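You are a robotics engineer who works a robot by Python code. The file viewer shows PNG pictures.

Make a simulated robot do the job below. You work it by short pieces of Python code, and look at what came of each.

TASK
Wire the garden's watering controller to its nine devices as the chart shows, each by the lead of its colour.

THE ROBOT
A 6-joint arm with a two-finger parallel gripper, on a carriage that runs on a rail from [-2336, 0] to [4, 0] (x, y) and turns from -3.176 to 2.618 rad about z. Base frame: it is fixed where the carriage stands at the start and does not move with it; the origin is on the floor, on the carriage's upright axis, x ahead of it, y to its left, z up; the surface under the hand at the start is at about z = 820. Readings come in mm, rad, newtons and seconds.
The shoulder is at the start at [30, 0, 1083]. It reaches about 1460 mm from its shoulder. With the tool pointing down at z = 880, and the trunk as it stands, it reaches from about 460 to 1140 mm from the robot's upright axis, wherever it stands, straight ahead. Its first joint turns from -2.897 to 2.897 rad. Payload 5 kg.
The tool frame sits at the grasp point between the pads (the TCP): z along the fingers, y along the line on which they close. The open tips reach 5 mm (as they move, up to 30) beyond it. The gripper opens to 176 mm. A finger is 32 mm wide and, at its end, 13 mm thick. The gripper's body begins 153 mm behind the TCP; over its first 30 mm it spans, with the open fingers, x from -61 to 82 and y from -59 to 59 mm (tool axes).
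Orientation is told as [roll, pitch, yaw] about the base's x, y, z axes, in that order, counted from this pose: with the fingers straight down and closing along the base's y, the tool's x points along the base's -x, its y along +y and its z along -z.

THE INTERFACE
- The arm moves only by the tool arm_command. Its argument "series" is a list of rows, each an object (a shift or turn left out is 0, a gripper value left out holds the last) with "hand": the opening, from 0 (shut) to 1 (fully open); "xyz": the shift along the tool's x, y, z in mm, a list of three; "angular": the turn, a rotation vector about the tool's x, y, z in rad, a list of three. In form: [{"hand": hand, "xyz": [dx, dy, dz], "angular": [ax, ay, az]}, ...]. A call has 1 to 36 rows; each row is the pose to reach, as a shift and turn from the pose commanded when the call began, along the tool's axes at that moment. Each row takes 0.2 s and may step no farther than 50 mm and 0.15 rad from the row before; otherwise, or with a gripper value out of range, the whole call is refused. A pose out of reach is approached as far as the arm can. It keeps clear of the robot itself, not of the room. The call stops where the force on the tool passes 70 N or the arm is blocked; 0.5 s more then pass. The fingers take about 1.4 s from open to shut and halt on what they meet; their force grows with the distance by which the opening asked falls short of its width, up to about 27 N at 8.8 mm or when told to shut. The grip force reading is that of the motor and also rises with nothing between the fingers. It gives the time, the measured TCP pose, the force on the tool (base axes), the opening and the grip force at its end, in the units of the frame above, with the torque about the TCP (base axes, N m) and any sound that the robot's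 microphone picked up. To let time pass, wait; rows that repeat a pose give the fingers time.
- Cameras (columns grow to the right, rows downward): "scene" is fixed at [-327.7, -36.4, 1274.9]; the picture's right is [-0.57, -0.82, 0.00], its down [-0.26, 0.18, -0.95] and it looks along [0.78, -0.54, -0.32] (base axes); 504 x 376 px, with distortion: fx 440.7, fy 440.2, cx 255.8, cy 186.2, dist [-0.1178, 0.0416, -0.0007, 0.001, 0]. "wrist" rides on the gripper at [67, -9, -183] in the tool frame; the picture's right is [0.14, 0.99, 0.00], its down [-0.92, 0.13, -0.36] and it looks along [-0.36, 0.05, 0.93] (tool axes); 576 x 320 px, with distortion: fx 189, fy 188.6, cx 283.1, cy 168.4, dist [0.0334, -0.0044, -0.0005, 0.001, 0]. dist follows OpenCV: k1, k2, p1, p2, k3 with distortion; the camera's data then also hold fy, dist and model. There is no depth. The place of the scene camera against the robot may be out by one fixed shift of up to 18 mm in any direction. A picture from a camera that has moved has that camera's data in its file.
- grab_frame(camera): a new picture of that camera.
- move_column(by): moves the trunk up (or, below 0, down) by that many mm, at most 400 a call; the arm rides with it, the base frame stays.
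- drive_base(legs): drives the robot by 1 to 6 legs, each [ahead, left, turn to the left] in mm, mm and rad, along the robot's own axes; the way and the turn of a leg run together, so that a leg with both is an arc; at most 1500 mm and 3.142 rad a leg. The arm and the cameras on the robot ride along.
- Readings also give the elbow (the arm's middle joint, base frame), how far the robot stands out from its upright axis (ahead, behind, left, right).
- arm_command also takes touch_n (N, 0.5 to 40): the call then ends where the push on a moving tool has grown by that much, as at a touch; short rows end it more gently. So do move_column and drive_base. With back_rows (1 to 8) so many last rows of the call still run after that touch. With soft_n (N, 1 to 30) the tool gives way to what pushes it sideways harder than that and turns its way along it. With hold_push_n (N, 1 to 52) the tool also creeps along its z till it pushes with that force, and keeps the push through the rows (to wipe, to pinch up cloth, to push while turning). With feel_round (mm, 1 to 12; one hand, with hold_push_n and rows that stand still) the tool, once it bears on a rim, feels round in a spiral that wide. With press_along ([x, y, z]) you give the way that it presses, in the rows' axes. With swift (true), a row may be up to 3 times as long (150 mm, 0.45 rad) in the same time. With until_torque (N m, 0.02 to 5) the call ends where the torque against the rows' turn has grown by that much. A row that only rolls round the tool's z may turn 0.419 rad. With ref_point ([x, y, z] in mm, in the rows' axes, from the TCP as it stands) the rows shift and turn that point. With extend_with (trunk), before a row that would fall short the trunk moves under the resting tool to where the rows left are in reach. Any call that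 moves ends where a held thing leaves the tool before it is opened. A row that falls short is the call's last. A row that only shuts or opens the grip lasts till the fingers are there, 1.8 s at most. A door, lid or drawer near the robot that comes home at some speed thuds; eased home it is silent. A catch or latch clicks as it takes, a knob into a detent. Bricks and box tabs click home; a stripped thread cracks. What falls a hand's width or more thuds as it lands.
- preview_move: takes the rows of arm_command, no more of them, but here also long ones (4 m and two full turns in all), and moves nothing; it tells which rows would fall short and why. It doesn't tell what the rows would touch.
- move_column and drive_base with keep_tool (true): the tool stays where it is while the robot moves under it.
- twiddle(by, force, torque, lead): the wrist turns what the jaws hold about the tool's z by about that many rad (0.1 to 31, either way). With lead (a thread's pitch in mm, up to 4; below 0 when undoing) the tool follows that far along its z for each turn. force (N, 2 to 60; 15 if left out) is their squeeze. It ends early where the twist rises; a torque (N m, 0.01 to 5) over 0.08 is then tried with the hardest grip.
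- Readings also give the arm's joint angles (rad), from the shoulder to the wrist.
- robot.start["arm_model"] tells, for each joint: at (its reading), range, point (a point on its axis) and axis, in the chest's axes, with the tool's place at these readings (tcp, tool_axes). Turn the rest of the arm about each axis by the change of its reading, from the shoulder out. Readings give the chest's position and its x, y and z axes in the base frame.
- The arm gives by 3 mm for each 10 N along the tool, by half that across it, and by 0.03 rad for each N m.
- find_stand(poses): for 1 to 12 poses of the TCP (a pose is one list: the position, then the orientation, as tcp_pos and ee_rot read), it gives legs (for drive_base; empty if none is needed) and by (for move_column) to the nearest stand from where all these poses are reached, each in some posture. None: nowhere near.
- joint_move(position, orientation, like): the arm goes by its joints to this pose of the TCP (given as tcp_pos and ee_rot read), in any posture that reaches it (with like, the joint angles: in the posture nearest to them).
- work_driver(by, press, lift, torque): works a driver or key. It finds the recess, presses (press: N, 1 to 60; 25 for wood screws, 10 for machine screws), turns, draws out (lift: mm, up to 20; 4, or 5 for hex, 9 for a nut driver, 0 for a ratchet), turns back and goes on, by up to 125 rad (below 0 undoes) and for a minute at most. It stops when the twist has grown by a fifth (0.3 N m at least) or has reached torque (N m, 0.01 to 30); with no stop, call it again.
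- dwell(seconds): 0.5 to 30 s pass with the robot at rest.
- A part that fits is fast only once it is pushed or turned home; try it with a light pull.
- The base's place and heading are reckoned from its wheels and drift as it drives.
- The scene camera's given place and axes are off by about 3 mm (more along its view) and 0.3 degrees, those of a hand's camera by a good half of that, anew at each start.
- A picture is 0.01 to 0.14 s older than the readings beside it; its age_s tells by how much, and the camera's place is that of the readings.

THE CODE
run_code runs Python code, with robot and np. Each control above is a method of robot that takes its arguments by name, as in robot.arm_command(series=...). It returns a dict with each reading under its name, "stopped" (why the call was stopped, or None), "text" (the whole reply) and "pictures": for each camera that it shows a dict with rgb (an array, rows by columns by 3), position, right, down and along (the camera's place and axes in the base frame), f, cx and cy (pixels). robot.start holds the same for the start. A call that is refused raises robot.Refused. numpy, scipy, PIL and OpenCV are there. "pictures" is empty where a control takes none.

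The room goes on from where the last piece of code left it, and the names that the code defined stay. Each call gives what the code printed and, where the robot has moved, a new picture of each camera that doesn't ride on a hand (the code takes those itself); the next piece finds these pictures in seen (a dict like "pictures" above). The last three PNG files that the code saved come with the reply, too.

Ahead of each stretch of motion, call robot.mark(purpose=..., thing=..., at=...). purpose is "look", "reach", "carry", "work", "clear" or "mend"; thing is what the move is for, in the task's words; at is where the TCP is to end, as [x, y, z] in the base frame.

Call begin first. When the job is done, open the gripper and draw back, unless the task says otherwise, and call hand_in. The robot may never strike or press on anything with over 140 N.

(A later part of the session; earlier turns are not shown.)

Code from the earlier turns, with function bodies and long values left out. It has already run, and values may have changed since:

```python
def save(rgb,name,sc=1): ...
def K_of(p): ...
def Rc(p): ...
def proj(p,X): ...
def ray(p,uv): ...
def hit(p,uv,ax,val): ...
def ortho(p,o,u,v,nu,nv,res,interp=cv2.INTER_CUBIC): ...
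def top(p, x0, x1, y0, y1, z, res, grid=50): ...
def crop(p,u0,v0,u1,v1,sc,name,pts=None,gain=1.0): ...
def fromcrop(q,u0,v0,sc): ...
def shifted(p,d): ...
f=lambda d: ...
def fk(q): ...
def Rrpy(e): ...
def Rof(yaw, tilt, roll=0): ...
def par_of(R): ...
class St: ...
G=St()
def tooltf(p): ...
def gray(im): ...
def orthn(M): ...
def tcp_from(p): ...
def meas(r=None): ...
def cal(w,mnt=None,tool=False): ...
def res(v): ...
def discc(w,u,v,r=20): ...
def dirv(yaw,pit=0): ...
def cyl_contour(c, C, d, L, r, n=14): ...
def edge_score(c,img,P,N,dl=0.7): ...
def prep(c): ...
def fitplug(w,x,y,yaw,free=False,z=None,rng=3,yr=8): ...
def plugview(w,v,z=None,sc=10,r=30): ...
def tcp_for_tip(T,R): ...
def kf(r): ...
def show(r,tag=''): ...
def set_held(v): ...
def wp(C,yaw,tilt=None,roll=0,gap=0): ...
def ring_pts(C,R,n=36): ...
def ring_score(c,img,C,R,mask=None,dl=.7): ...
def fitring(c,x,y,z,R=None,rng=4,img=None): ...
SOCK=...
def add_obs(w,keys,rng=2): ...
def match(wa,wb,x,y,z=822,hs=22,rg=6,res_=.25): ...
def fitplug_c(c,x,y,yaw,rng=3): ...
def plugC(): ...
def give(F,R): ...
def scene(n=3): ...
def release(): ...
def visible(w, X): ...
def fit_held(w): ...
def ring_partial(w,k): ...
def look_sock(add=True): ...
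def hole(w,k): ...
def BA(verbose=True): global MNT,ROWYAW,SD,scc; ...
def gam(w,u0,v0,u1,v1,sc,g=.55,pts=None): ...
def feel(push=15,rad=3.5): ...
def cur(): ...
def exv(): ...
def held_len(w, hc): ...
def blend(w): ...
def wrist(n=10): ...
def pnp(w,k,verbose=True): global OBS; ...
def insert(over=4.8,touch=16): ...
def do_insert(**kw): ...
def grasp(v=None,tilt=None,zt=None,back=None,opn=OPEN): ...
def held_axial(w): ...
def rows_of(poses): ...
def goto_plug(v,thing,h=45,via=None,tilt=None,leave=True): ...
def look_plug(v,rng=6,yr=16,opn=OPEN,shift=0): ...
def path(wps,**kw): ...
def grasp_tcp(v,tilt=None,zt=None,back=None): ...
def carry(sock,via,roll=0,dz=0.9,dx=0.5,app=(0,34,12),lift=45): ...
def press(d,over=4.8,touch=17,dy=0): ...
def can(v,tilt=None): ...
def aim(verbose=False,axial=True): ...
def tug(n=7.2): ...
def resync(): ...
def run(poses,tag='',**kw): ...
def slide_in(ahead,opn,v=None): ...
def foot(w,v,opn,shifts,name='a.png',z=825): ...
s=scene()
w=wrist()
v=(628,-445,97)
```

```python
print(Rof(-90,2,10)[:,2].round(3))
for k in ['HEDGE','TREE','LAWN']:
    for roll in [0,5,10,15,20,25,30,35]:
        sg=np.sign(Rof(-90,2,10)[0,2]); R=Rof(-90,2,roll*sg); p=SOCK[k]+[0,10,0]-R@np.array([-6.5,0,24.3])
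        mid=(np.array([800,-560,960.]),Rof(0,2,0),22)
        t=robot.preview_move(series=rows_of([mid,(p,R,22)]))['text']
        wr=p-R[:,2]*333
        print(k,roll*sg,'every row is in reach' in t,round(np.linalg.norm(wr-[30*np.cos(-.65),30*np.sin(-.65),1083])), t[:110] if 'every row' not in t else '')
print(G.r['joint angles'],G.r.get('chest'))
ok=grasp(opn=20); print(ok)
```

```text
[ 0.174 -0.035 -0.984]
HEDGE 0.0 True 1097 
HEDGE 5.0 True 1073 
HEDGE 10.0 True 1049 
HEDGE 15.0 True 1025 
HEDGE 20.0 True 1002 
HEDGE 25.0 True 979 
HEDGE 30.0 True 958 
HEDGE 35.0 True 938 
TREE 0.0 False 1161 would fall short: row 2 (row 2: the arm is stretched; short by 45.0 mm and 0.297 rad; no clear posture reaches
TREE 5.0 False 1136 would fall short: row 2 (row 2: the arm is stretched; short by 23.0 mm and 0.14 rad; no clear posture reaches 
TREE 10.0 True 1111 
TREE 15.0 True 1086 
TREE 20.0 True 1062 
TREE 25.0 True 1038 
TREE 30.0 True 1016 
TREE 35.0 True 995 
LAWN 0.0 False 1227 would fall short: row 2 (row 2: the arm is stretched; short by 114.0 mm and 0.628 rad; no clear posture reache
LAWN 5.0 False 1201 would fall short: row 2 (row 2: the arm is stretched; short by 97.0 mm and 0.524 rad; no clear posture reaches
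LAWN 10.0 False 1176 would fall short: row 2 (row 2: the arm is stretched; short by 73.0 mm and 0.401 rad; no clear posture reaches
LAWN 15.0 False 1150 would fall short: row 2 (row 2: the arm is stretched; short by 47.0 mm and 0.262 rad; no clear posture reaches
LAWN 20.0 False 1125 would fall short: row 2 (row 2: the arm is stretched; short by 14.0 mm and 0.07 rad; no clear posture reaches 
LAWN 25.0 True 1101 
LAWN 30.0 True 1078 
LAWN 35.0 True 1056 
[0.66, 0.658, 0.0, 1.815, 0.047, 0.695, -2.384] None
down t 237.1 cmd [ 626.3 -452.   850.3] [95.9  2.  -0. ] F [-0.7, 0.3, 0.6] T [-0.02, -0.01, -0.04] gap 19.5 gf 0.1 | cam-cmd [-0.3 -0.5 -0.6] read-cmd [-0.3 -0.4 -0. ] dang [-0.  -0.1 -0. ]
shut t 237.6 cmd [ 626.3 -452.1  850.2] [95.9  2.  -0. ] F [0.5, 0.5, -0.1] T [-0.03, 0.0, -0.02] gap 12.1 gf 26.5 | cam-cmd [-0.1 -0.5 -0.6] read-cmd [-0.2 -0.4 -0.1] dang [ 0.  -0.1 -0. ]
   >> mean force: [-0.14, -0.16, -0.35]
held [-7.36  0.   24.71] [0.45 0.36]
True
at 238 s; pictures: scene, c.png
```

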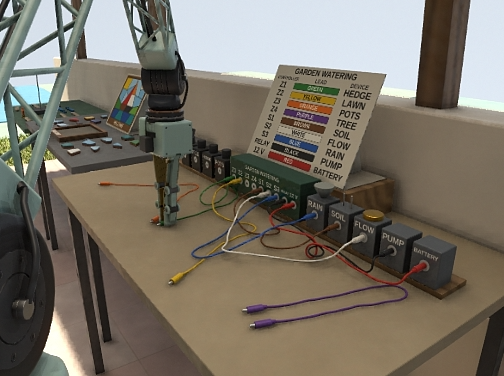

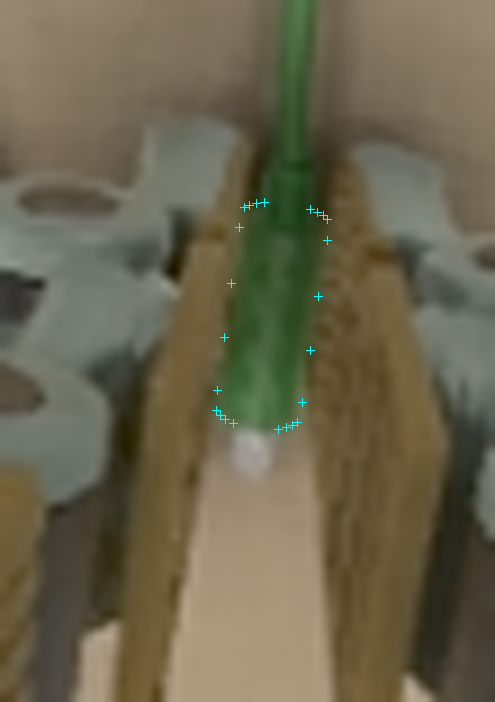

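```python
carry('HEDGE',[(700,-475,945,55,0),(800,-545,955,-10,2),(868,-620,930,-66,4)],roll=4,app=(0,28,20),lift=50); aim(verbose=True)
```

```text
27
carry t 243.5 cmd [ 884.  -668.   895.2] [-89.9   2.    4. ] F [0.1, 0.5, 1.1] T [0.02, 0.0, -0.01] gap 12.1 gf 26.6 | cam-cmd [ 0.3  0.2 -0.9] read-cmd [-0.1 -1.  -0.2] dang [ 0.1 -0.   0.1]
axial shift 0.7 ends (front,rear) [0.7  0.65]
   LAWN [ 1.13 -3.22 11.09] 6.1 True
   POTS [-2.12 -2.95 11.17] 5.8 True
   Z3 [-2.96 -2.55 10.98] 5.0 True
   Z4 [-2.89 -2.64 10.84] 5.0 True
rings ['LAWN', 'POTS', 'Z3', 'Z4', 'HEDGE'] view shift [ 1.6206 -1.0202  0.6737 -0.0012  0.0011 -0.0015] rms 0.81
[-0.2 -0.2  1.3  0.1  0.9 -0.2 -1.2 -0.1 -0.4  0.9  1.6 -1.   0.8 -0.6  0.5 -0.8]
hole - pin (ray) [ -1.72 -10.1   -3.47] (rings) [-2.07 -8.8  -0.71] (commanded) [ -0.64 -10.36  -0.33]
shift [-1.18  0.    0.26] dy -1.56
at 243 s; pictures: scene, a.png, b.png
```

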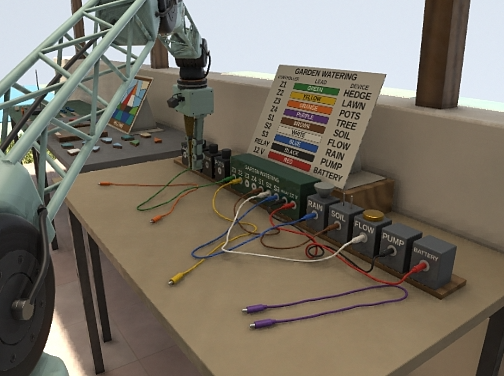

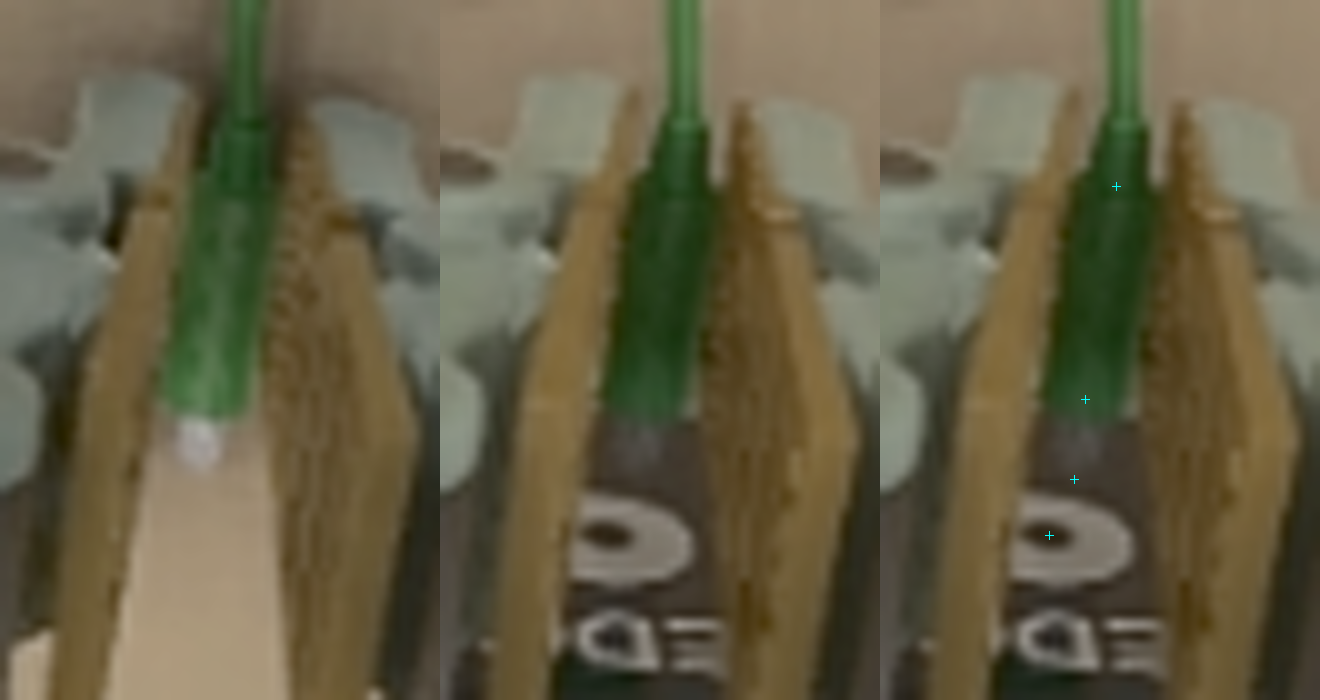

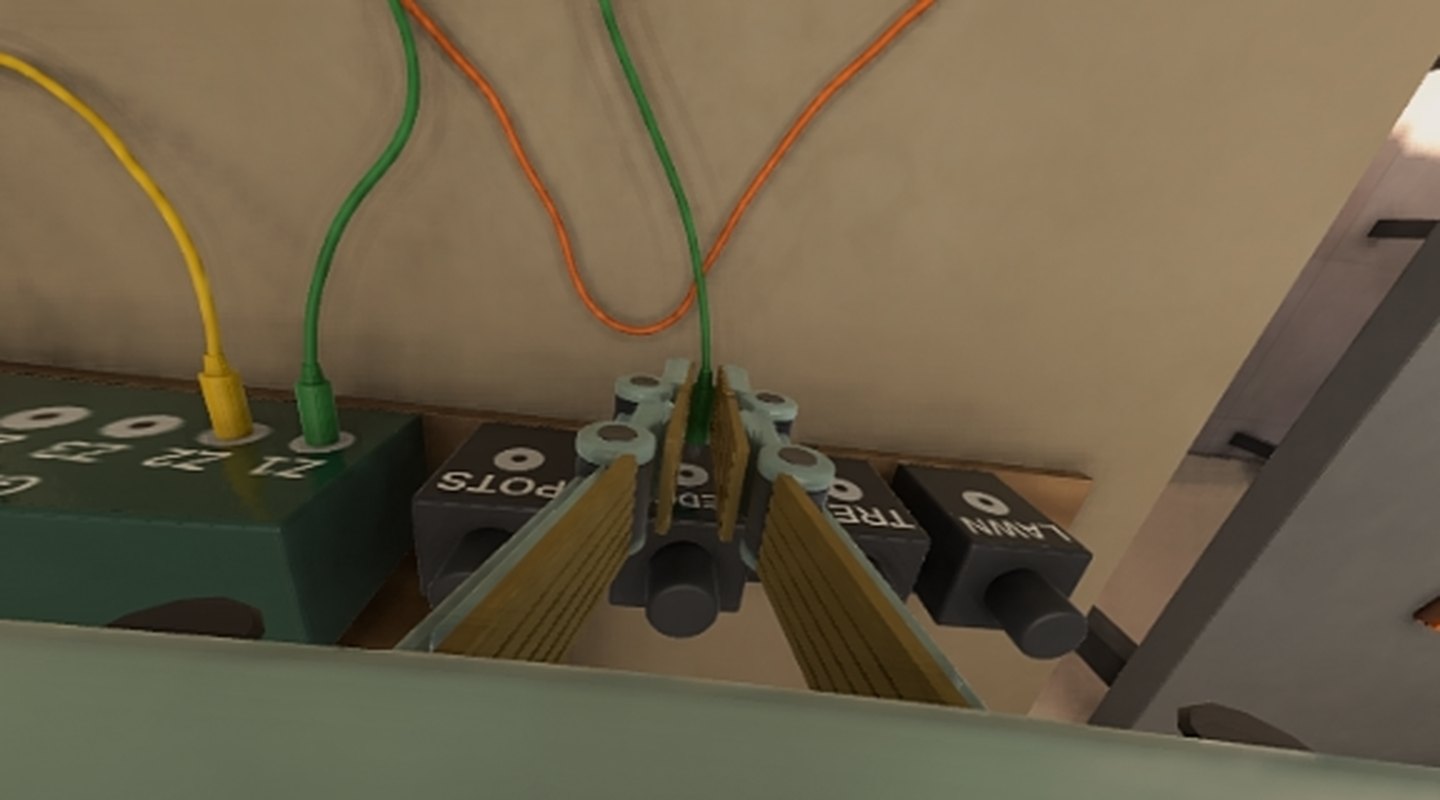

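```python
G.d[0]=-1.45; G.d[2]=0.1; G.dy=-0.8; do_insert()
```

```text
push t 246.4 cmd [ 882.  -687.7  895.9] [-89.9   2.    4. ] F [0.8, 3.2, 0.4] T [0.11, 0.02, 0.04] gap 12.1 gf 26.6 | cam-cmd [0.4 0.6 0.2] read-cmd [0.  1.3 0.1] dang [ 0.2 -0.4 -0.2]
   >> heard: snap
   >> stopped in row 10: the force on the tool changed by as much as was asked; the commanded pose now lies on the row's line, as far along as the tool got
plug - socket [-1.2 16.5  1.2]
pull t 247.2 cmd [ 881.7 -683.8  895.7] [-89.9   2.    4. ] F [3.0, -7.6, -0.8] T [-0.17, -0.06, 0.06] gap 12.1 gf 26.4 | cam-cmd [ 0.3 -2.5 -1.2] read-cmd [ 0.2 -2.3 -0. ] dang [ 0.2  0.1 -0. ]
   >> mean force: [3.75, -6.71, -0.44]
plug - socket [-0.9 17.1  0.6]
HOLDS
at 247 s; pictures: scene, a.png, b.png
```

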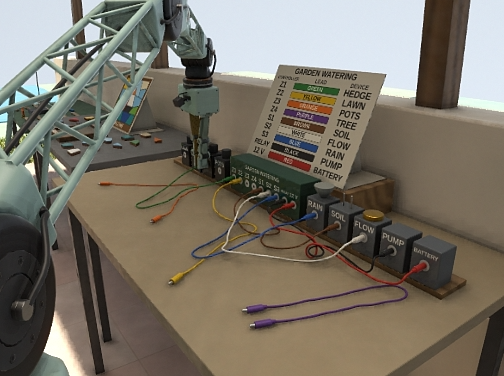

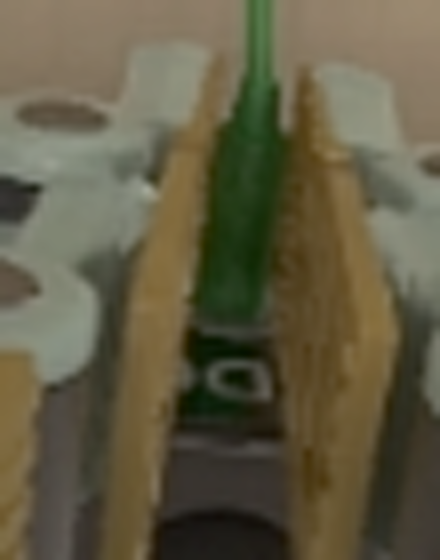

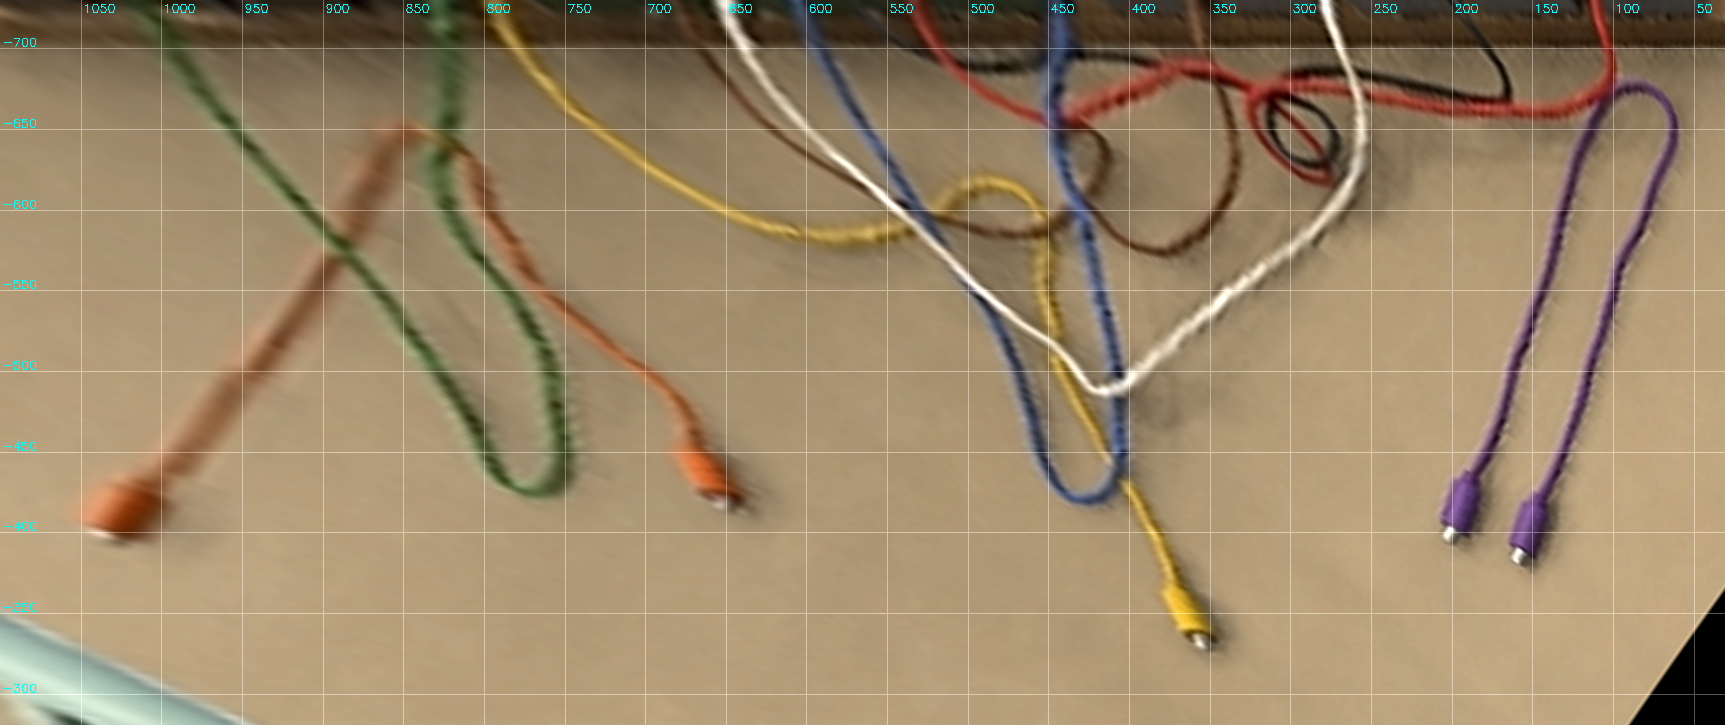

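```python
v=(1022,-411,60); goto_plug(v,'orange lead, first plug'); look_plug(v,rng=10,yr=24)
```

```text
open t 248.4 cmd [ 882.3 -684.5  895.4] [-89.9   2.    4. ] F [-0.2, 1.0, 0.5] T [0.0, 0.01, 0.02] gap 21.6 gf 0.0 | cam-cmd [ 1.1 -1.3 -0.2] read-cmd [ 1. -1. -1.] dang [ 0.1  0.2 -0.1]
   >> mean force: [-0.23, -0.29, -0.11]
over t 253.0 cmd [1018.9 -417.8  896.1] [60.  2.  0.] F [0.0, 0.7, 0.5] T [0.0, -0.04, -0.01] gap 25.6 gf 0.1 | cam-cmd [0.8 1.3 1.2] read-cmd [ 1.2 -0.5  0.2] dang [-0.1  0.2  0.2]
plug [1022.82 -412.12   58.31] 3.9
at 253 s; pictures: scene, a.png, b.png
```

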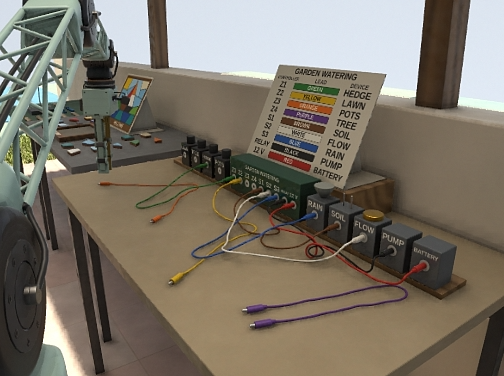

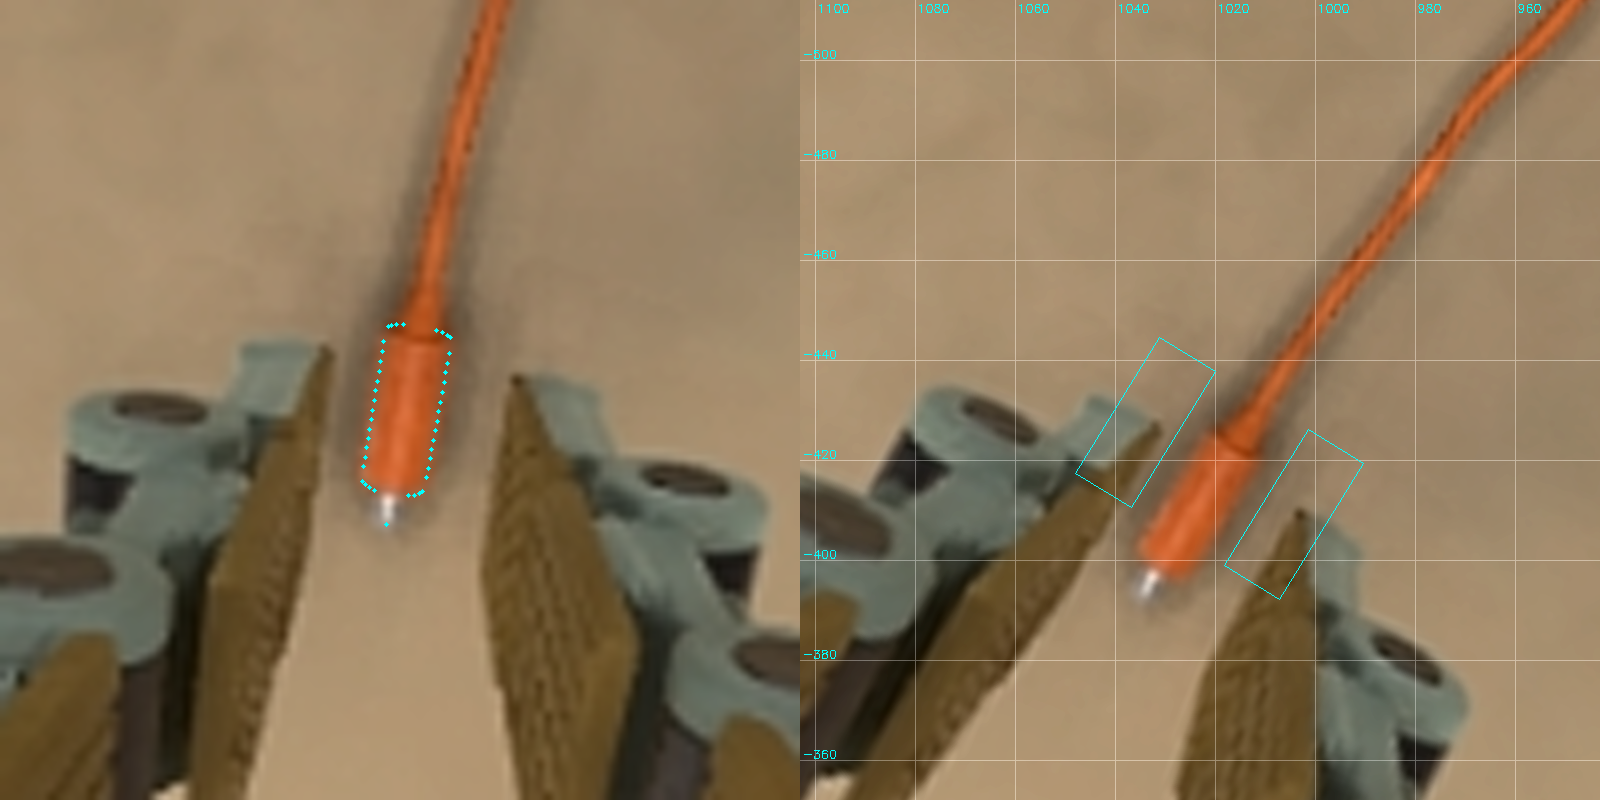

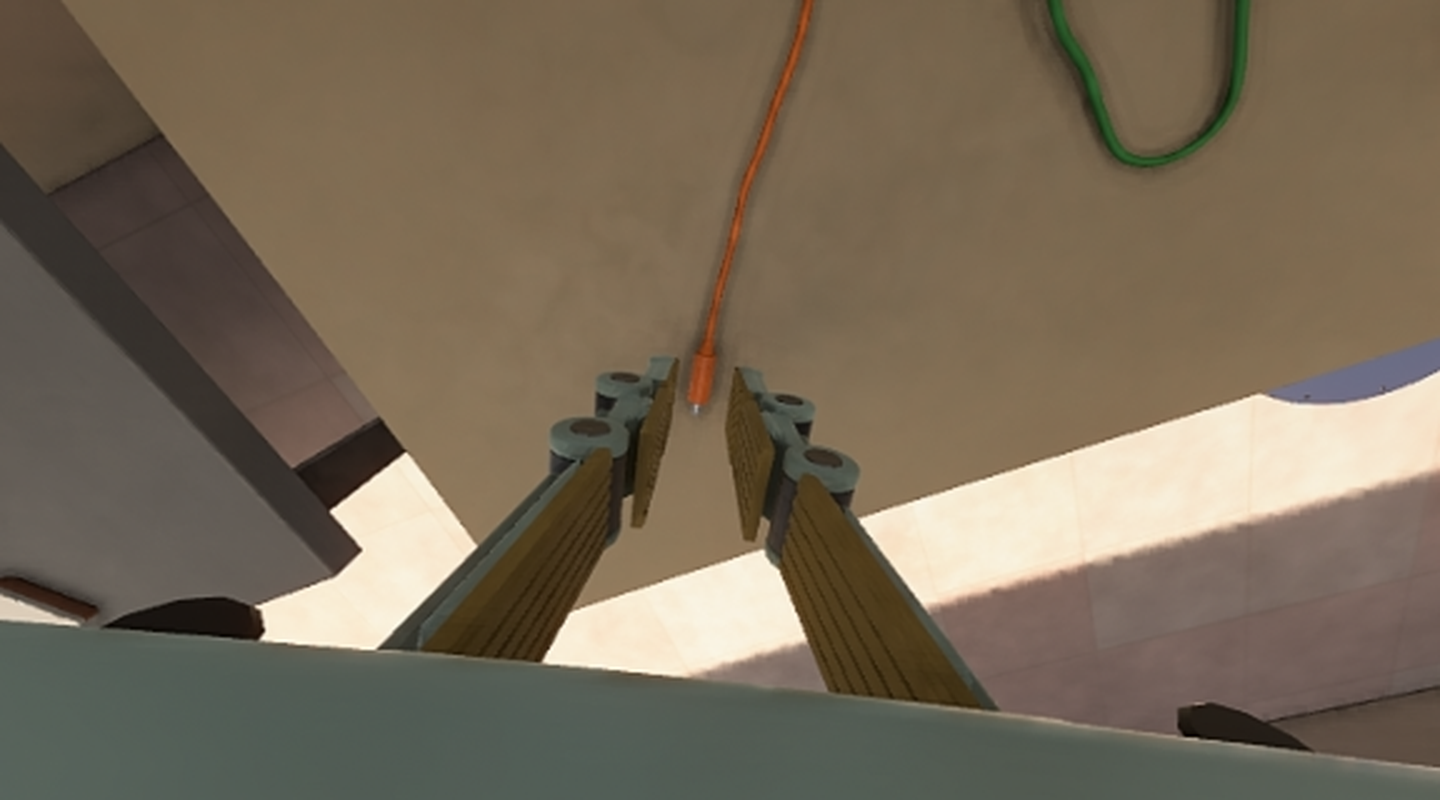

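```python
if grasp():
    carry('Z3',[(910,-392,925,42),(770,-415,945,-2),(672,-530,945,-58)],app=(0,28,26),lift=40); aim()
    s=scene(); save(np.clip(top(s,30,1100,-730,-280,825,0.62,50)*1.3,0,255),'c.png')
```

```text
down t 254.5 cmd [1017.7 -419.1  850.2] [58.3  2.  -0. ] F [0.3, -0.2, -1.0] T [0.01, -0.01, 0.04] gap 21.6 gf 0.1 | cam-cmd [0.  0.4 0.3] read-cmd [-0.7  0.7 -0.4] dang [-0.   0.1 -0. ]
shut t 255.2 cmd [1017.7 -418.9  850.5] [58.3  2.  -0. ] F [-0.5, 0.0, -0.2] T [-0.03, -0.02, 0.02] gap 11.7 gf 26.7 | cam-cmd [-0.4  0.4  0.1] read-cmd [0.4 0.3 1.6] dang [-0.   0.  -0.1]
   >> mean force: [-0.24, -0.21, -0.06]
held [-7.33  0.   24.72] [-0.67 -1.14]
24
carry t 260.5 cmd [ 652.  -666.9  896. ] [-90.   2.  -0.] F [0.3, 0.4, 0.3] T [-0.01, -0.03, 0.04] gap 11.7 gf 26.7 | cam-cmd [-0.7  0.7  0.1] read-cmd [-0.1 -0.5  0.1] dang [ 0.1 -0.2 -0. ]
axial shift -0.9 ends (front,rear) [-0.23 -0.97]
rings ['TREE', 'POTS', 'Z3'] view shift [ 0.2109 -0.8924  0.9341 -0.0013  0.0008  0.0004] rms 0.69
hole - pin (ray) [  0.47 -12.26  -4.51] (rings) [  0.24 -11.1   -2.07] (commanded) [  0.07 -12.11  -1.02]
shift [ 0.41  0.   -0.74] dy -1.01
at 260 s; pictures: scene, a.png, b.png, c.png
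```

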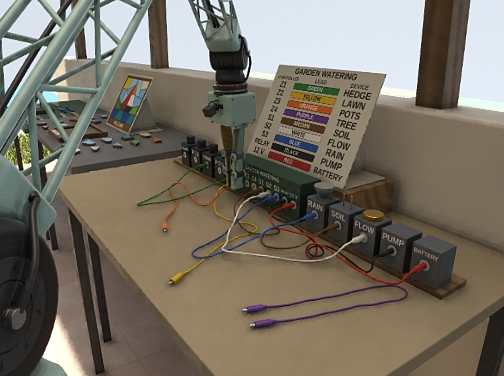

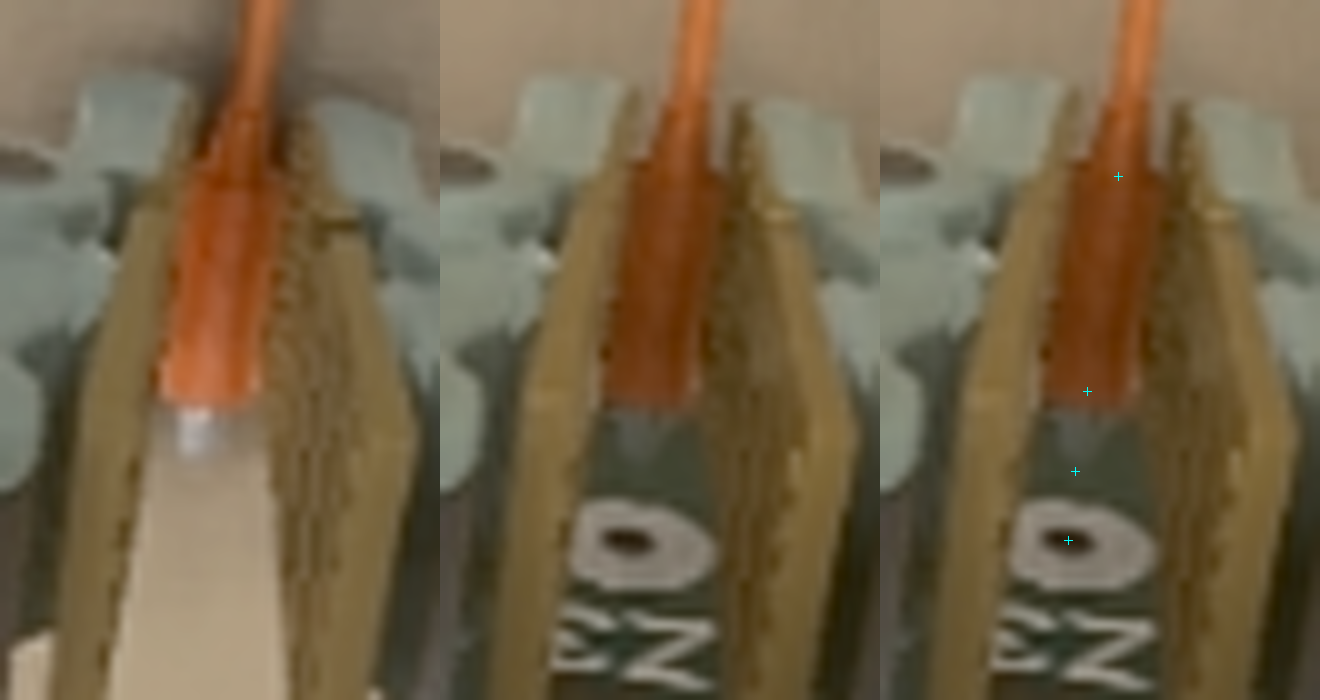

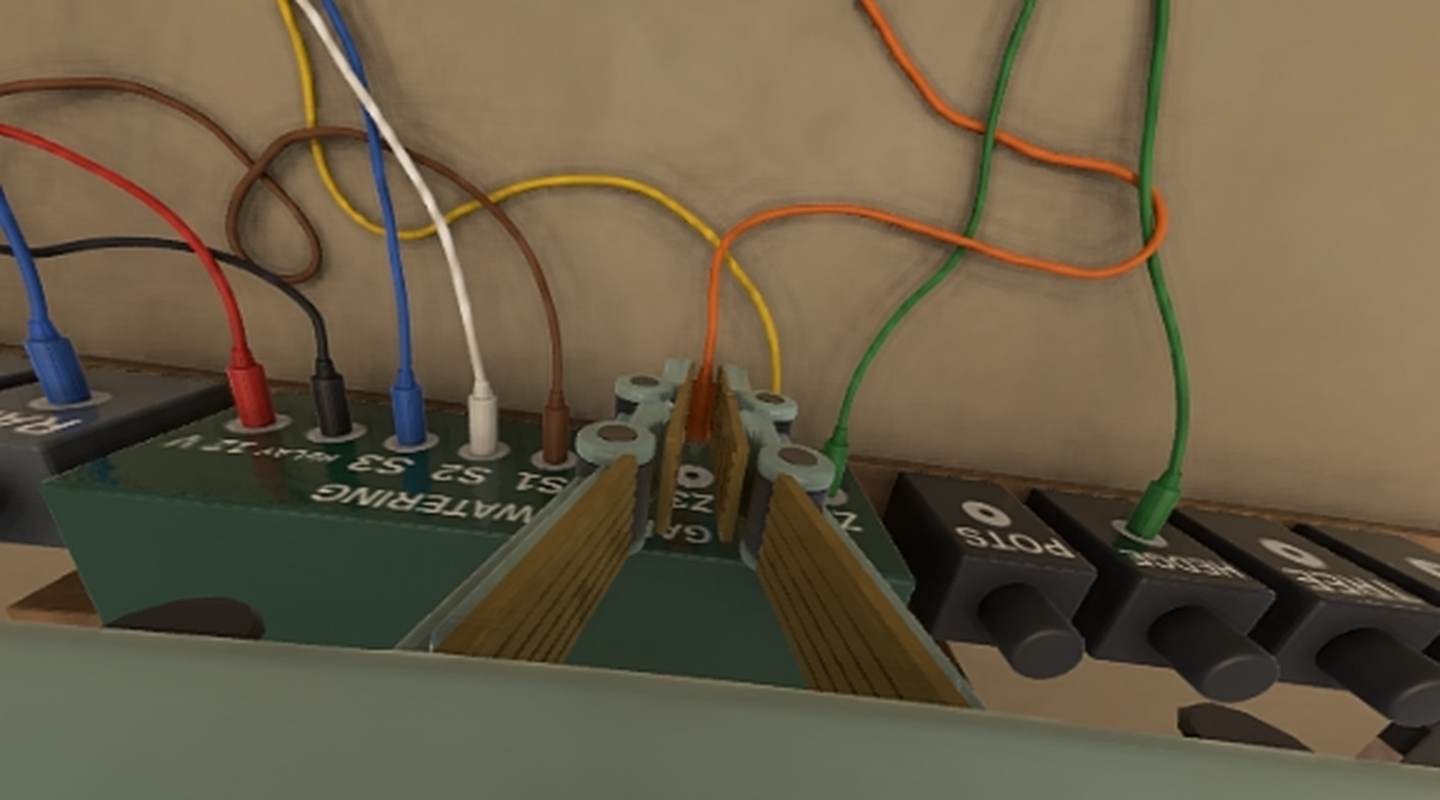

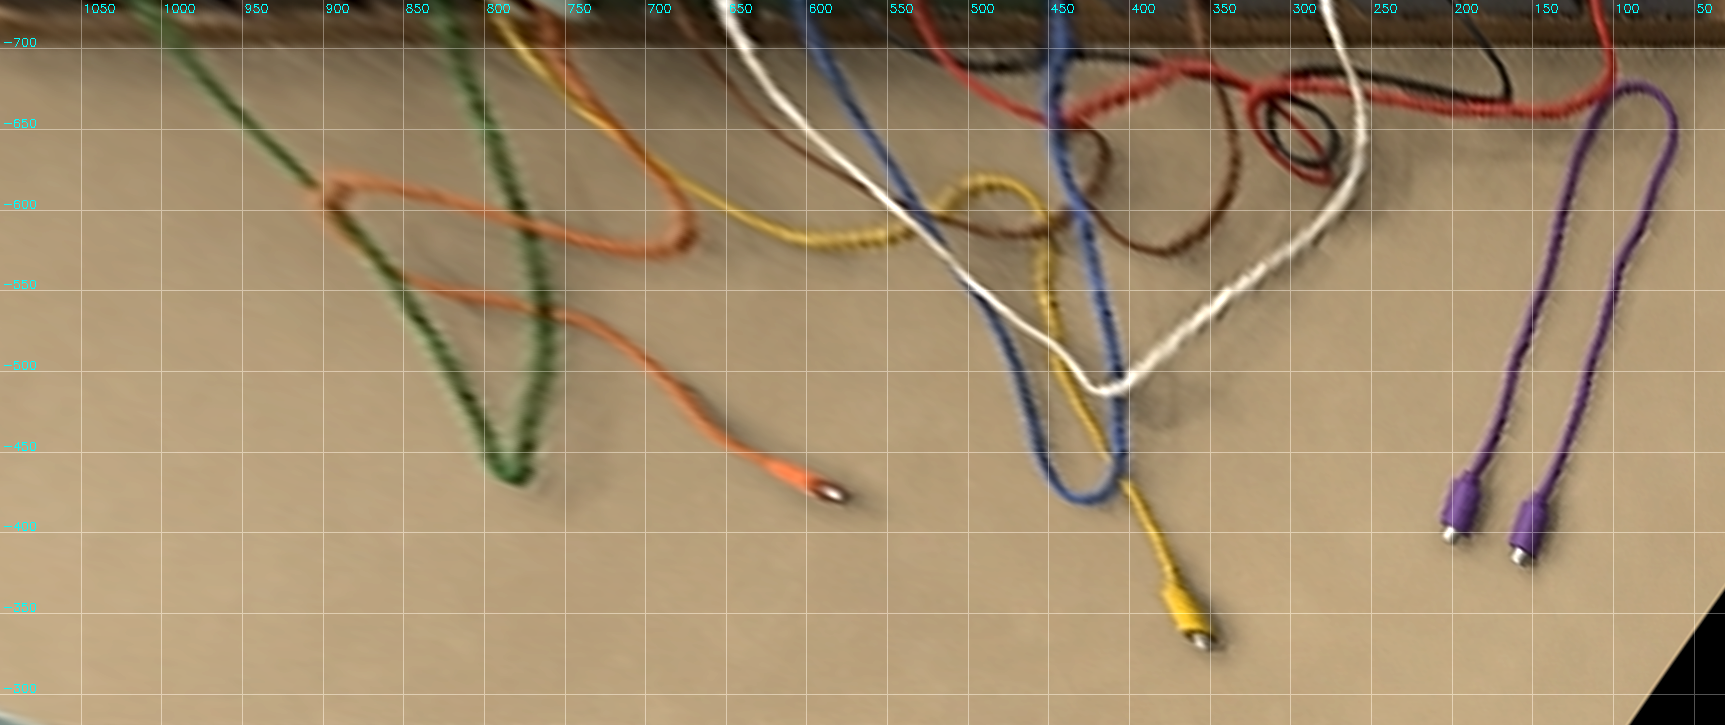

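```python
do_insert(); print([ (j.get('range'),j.get('at')) for j in robot.start['arm_model']['joints']] if 'joints' in robot.start['arm_model'] else robot.start['arm_model']); print(G.r['joint angles'])
```

```text
push t 262.9 cmd [ 652.4 -693.   895.4] [-90.   2.  -0.] F [-2.9, 11.3, 2.1] T [0.18, 0.09, -0.1] gap 11.7 gf 26.8 | cam-cmd [-0.9  3.5  1.2] read-cmd [-0.2  4.6  0.9] dang [-0.1 -0.7 -0.4]
   >> heard: snap
plug - socket [-0.3 14.6  1.1]
pull t 263.8 cmd [ 652.  -687.1  895.9] [-90.   2.  -0.] F [-1.1, -5.5, -0.8] T [-0.12, 0.04, -0.01] gap 11.7 gf 26.6 | cam-cmd [-0.8 -2.2  0.5] read-cmd [-0.1 -0.8  0. ] dang [-0.   0.2 -0.1]
   >> mean force: [0.23, -5.61, 0.03]
plug - socket [-0.4 15.1  0.7]
HOLDS
{'at': [0.93811, 0.41801, 0.0, 1.55509, 0.0, 1.16867, -0.93811], 'range': [[-2.86234, 2.86234], [-1.46608, 2.05949], [0.0, 0.0], [0.03491, 2.56563], [-2.86234, 2.86234], [-2.00713, 2.00713], [-3.00197, 3.00197]], 'point': [[30.0, 0.0, -178.0], [30.0, 0.0, 0.0], [76.8, -63.8, 178.1], [210.2, -245.8, 575.4], [302.5, -371.7, 557.9], [476.6, -609.1, 432.7], [476.6, -609.1, 362.7]], 'axis': [[0.0, 0.0, -1.0], [0.8065, 0.5913, 0.0], [0.0, 0.0, 0.0], [0.8065, 0.5913, 0.0], [0.5441, -0.7421, -0.3915], [0.8065, 0.5913, 0.0], [-0.0001, 0.0, -1.0]], 'slides': [False, False, False, False, False, False, False], 'tcp': [476.6, -609.1, 99.7], 'tool_axes': [[-1.0, 0.0, 0.0001], [0.0, 1.0, 0.0], [-0.0001, 0.0, -1.0]]}
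[0.826, 0.848, 0.0, 1.374, -0.035, 0.894, 0.766]
at 264 s; pictures: scene, a.png, b.png
```

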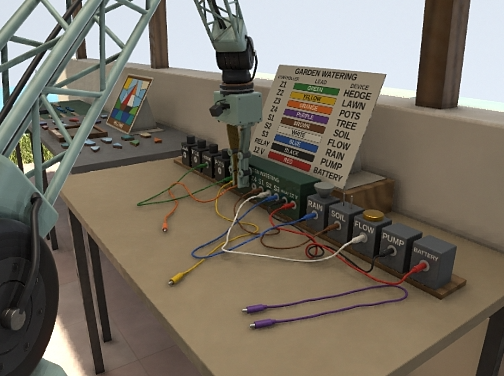

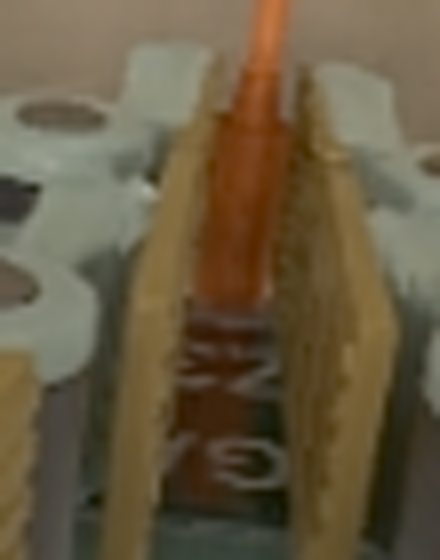

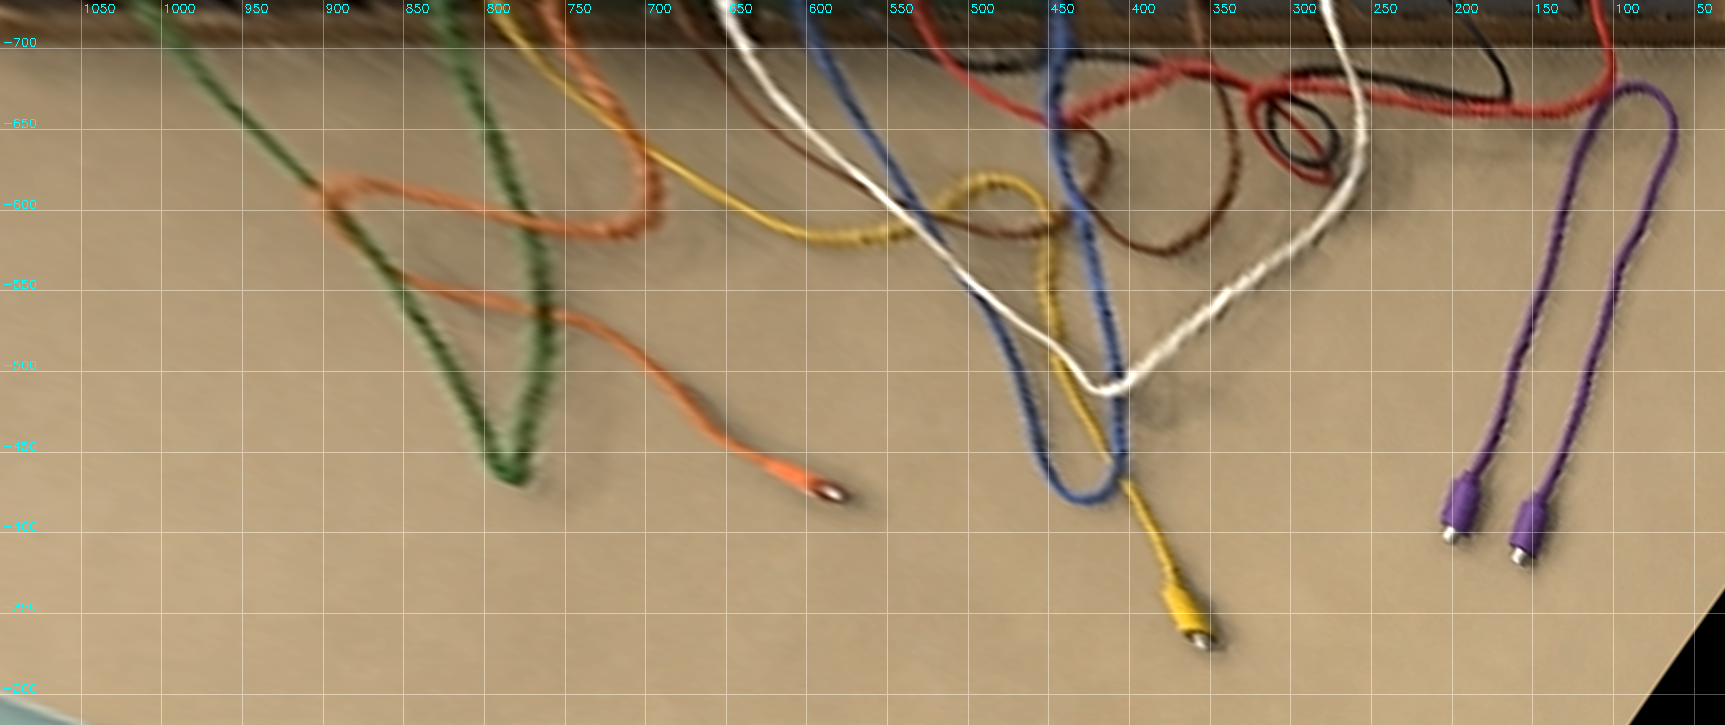

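```python
v=(604,-432,133); goto_plug(v,'orange lead, second plug'); look_plug((604,-432,157),rng=12,yr=16,opn=32); print(G.r['joint angles'])
```

```text
open t 265.0 cmd [ 651.9 -687.1  896.1] [-90.   2.  -0.] F [0.1, 0.2, 0.5] T [0.02, -0.01, 0.01] gap 22.0 gf 0.2 | cam-cmd [-0.5  0.4  0.3] read-cmd [ 0.3 -0.7  0.7] dang [ 0.   0.1 -0.1]
   >> mean force: [-0.68, -1.0, 0.2]
over t 271.4 cmd [ 610.1 -437.7  895.9] [133.1   2.    0. ] F [-0.4, 0.4, 0.1] T [-0.07, -0.03, -0.03] gap 25.6 gf 0.0 | cam-cmd [1.  0.1 0.4] read-cmd [0.5 0.7 1.1] dang [ 0.2 -0.1  0.1]
plug [ 599.44 -431.53  154.67] 4.03
[0.646, 0.634, 0.0, 1.868, 0.003, 0.674, -2.974]
at 271 s; pictures: scene, a.png, b.png
```

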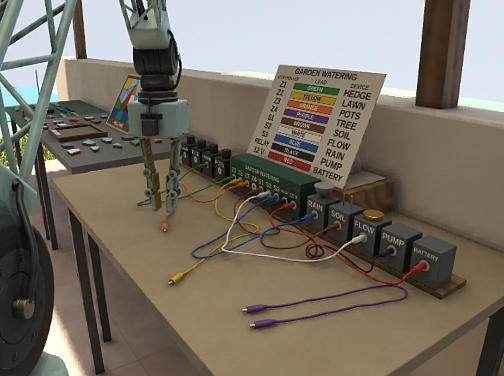

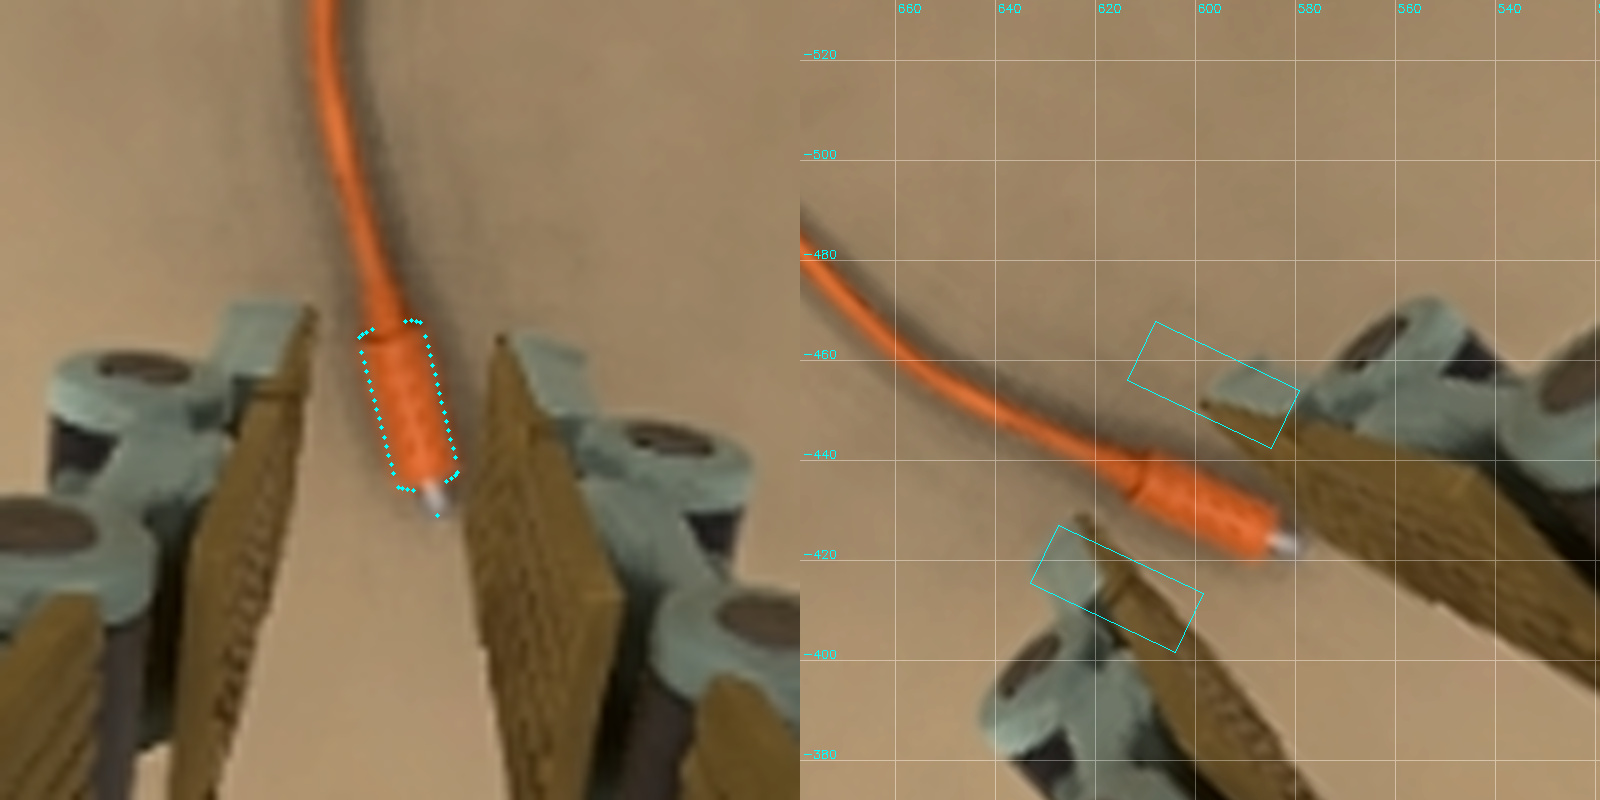

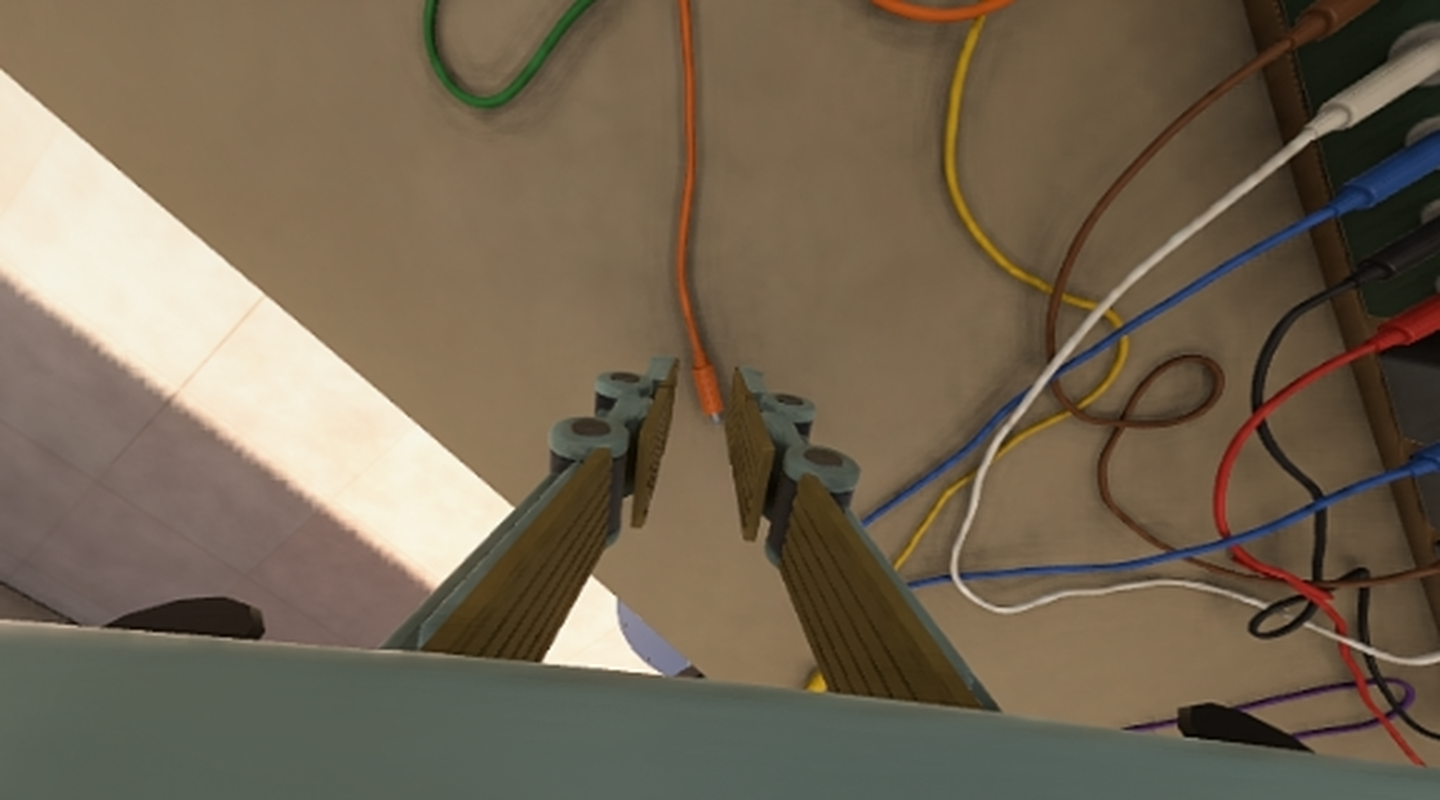

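```python
ok=grasp(v=np.array([G.v[0],G.v[1],133.0]),opn=32); print(ok); held_axial(G.wg)
```

```text
down t 272.6 cmd [ 604.3 -438.   850.2] [133.1   2.    0. ] F [0.3, -0.9, -0.5] T [-0.01, -0.01, -0.02] gap 32.0 gf 0.0 | cam-cmd [-0.4  0.6 -0.4] read-cmd [-0.9 -1.3  0.4] dang [0.3 0.  0.1]
shut t 273.4 cmd [ 604.1 -438.1  850.1] [133.    2.    0.1] F [-0.5, -0.4, -0.8] T [0.0, 0.0, 0.02] gap 12.2 gf 26.3 | cam-cmd [-0.6  0.  -1.3] read-cmd [-0.8 -1.2  0.8] dang [-0.3 -0.1  0.1]
   >> mean force: [0.11, -0.16, -0.01]
held [-7.35  0.   24.71] [0.48 0.19]
True
axial shift 0.3 ends (front,rear) [0.48 0.19]
at 273 s; pictures: scene, c.png
```

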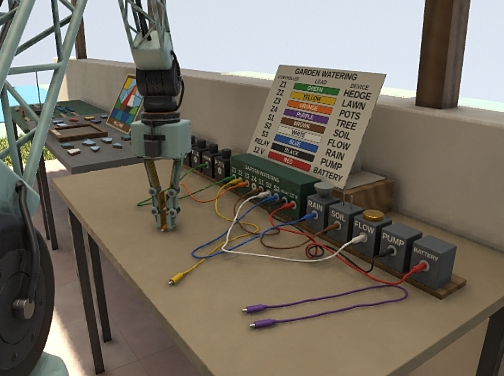

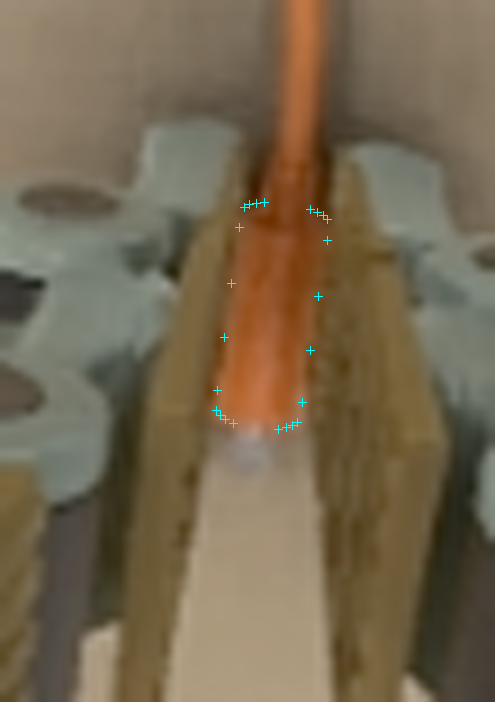

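```python
carry('POTS',[(690,-360,858,112),(815,-312,868,76),(925,-365,900,25),(895,-510,945,-42)],app=(6,30,26),lift=24); aim()
s=scene(); save(np.clip(top(s,30,1100,-730,-280,825,0.62,50)*1.3,0,255),'c.png')
```

```text
32
carry t 280.3 cmd [ 805.6 -667.   896. ] [-90.   2.  -0.] F [-0.4, 1.3, 0.2] T [0.0, -0.01, -0.02] gap 12.2 gf 26.8 | cam-cmd [0.3 0.6 0.3] read-cmd [ 0.  -0.2  0. ] dang [ 0.1  0.  -0.1]
axial shift 0.3 ends (front,rear) [0.93 0.06]
rings ['LAWN', 'TREE', 'Z4', 'POTS'] view shift [ 0.7381 -0.9607  1.0538 -0.0014 -0.      0.0001] rms 0.58
hole - pin (ray) [ -1.59 -11.38  -4.91] (rings) [ -1.5  -10.14  -2.34] (commanded) [ -0.63 -11.24  -1.03]
shift [-0.89  0.   -0.87] dy -1.1
at 280 s; pictures: scene, a.png, b.png, c.png
```

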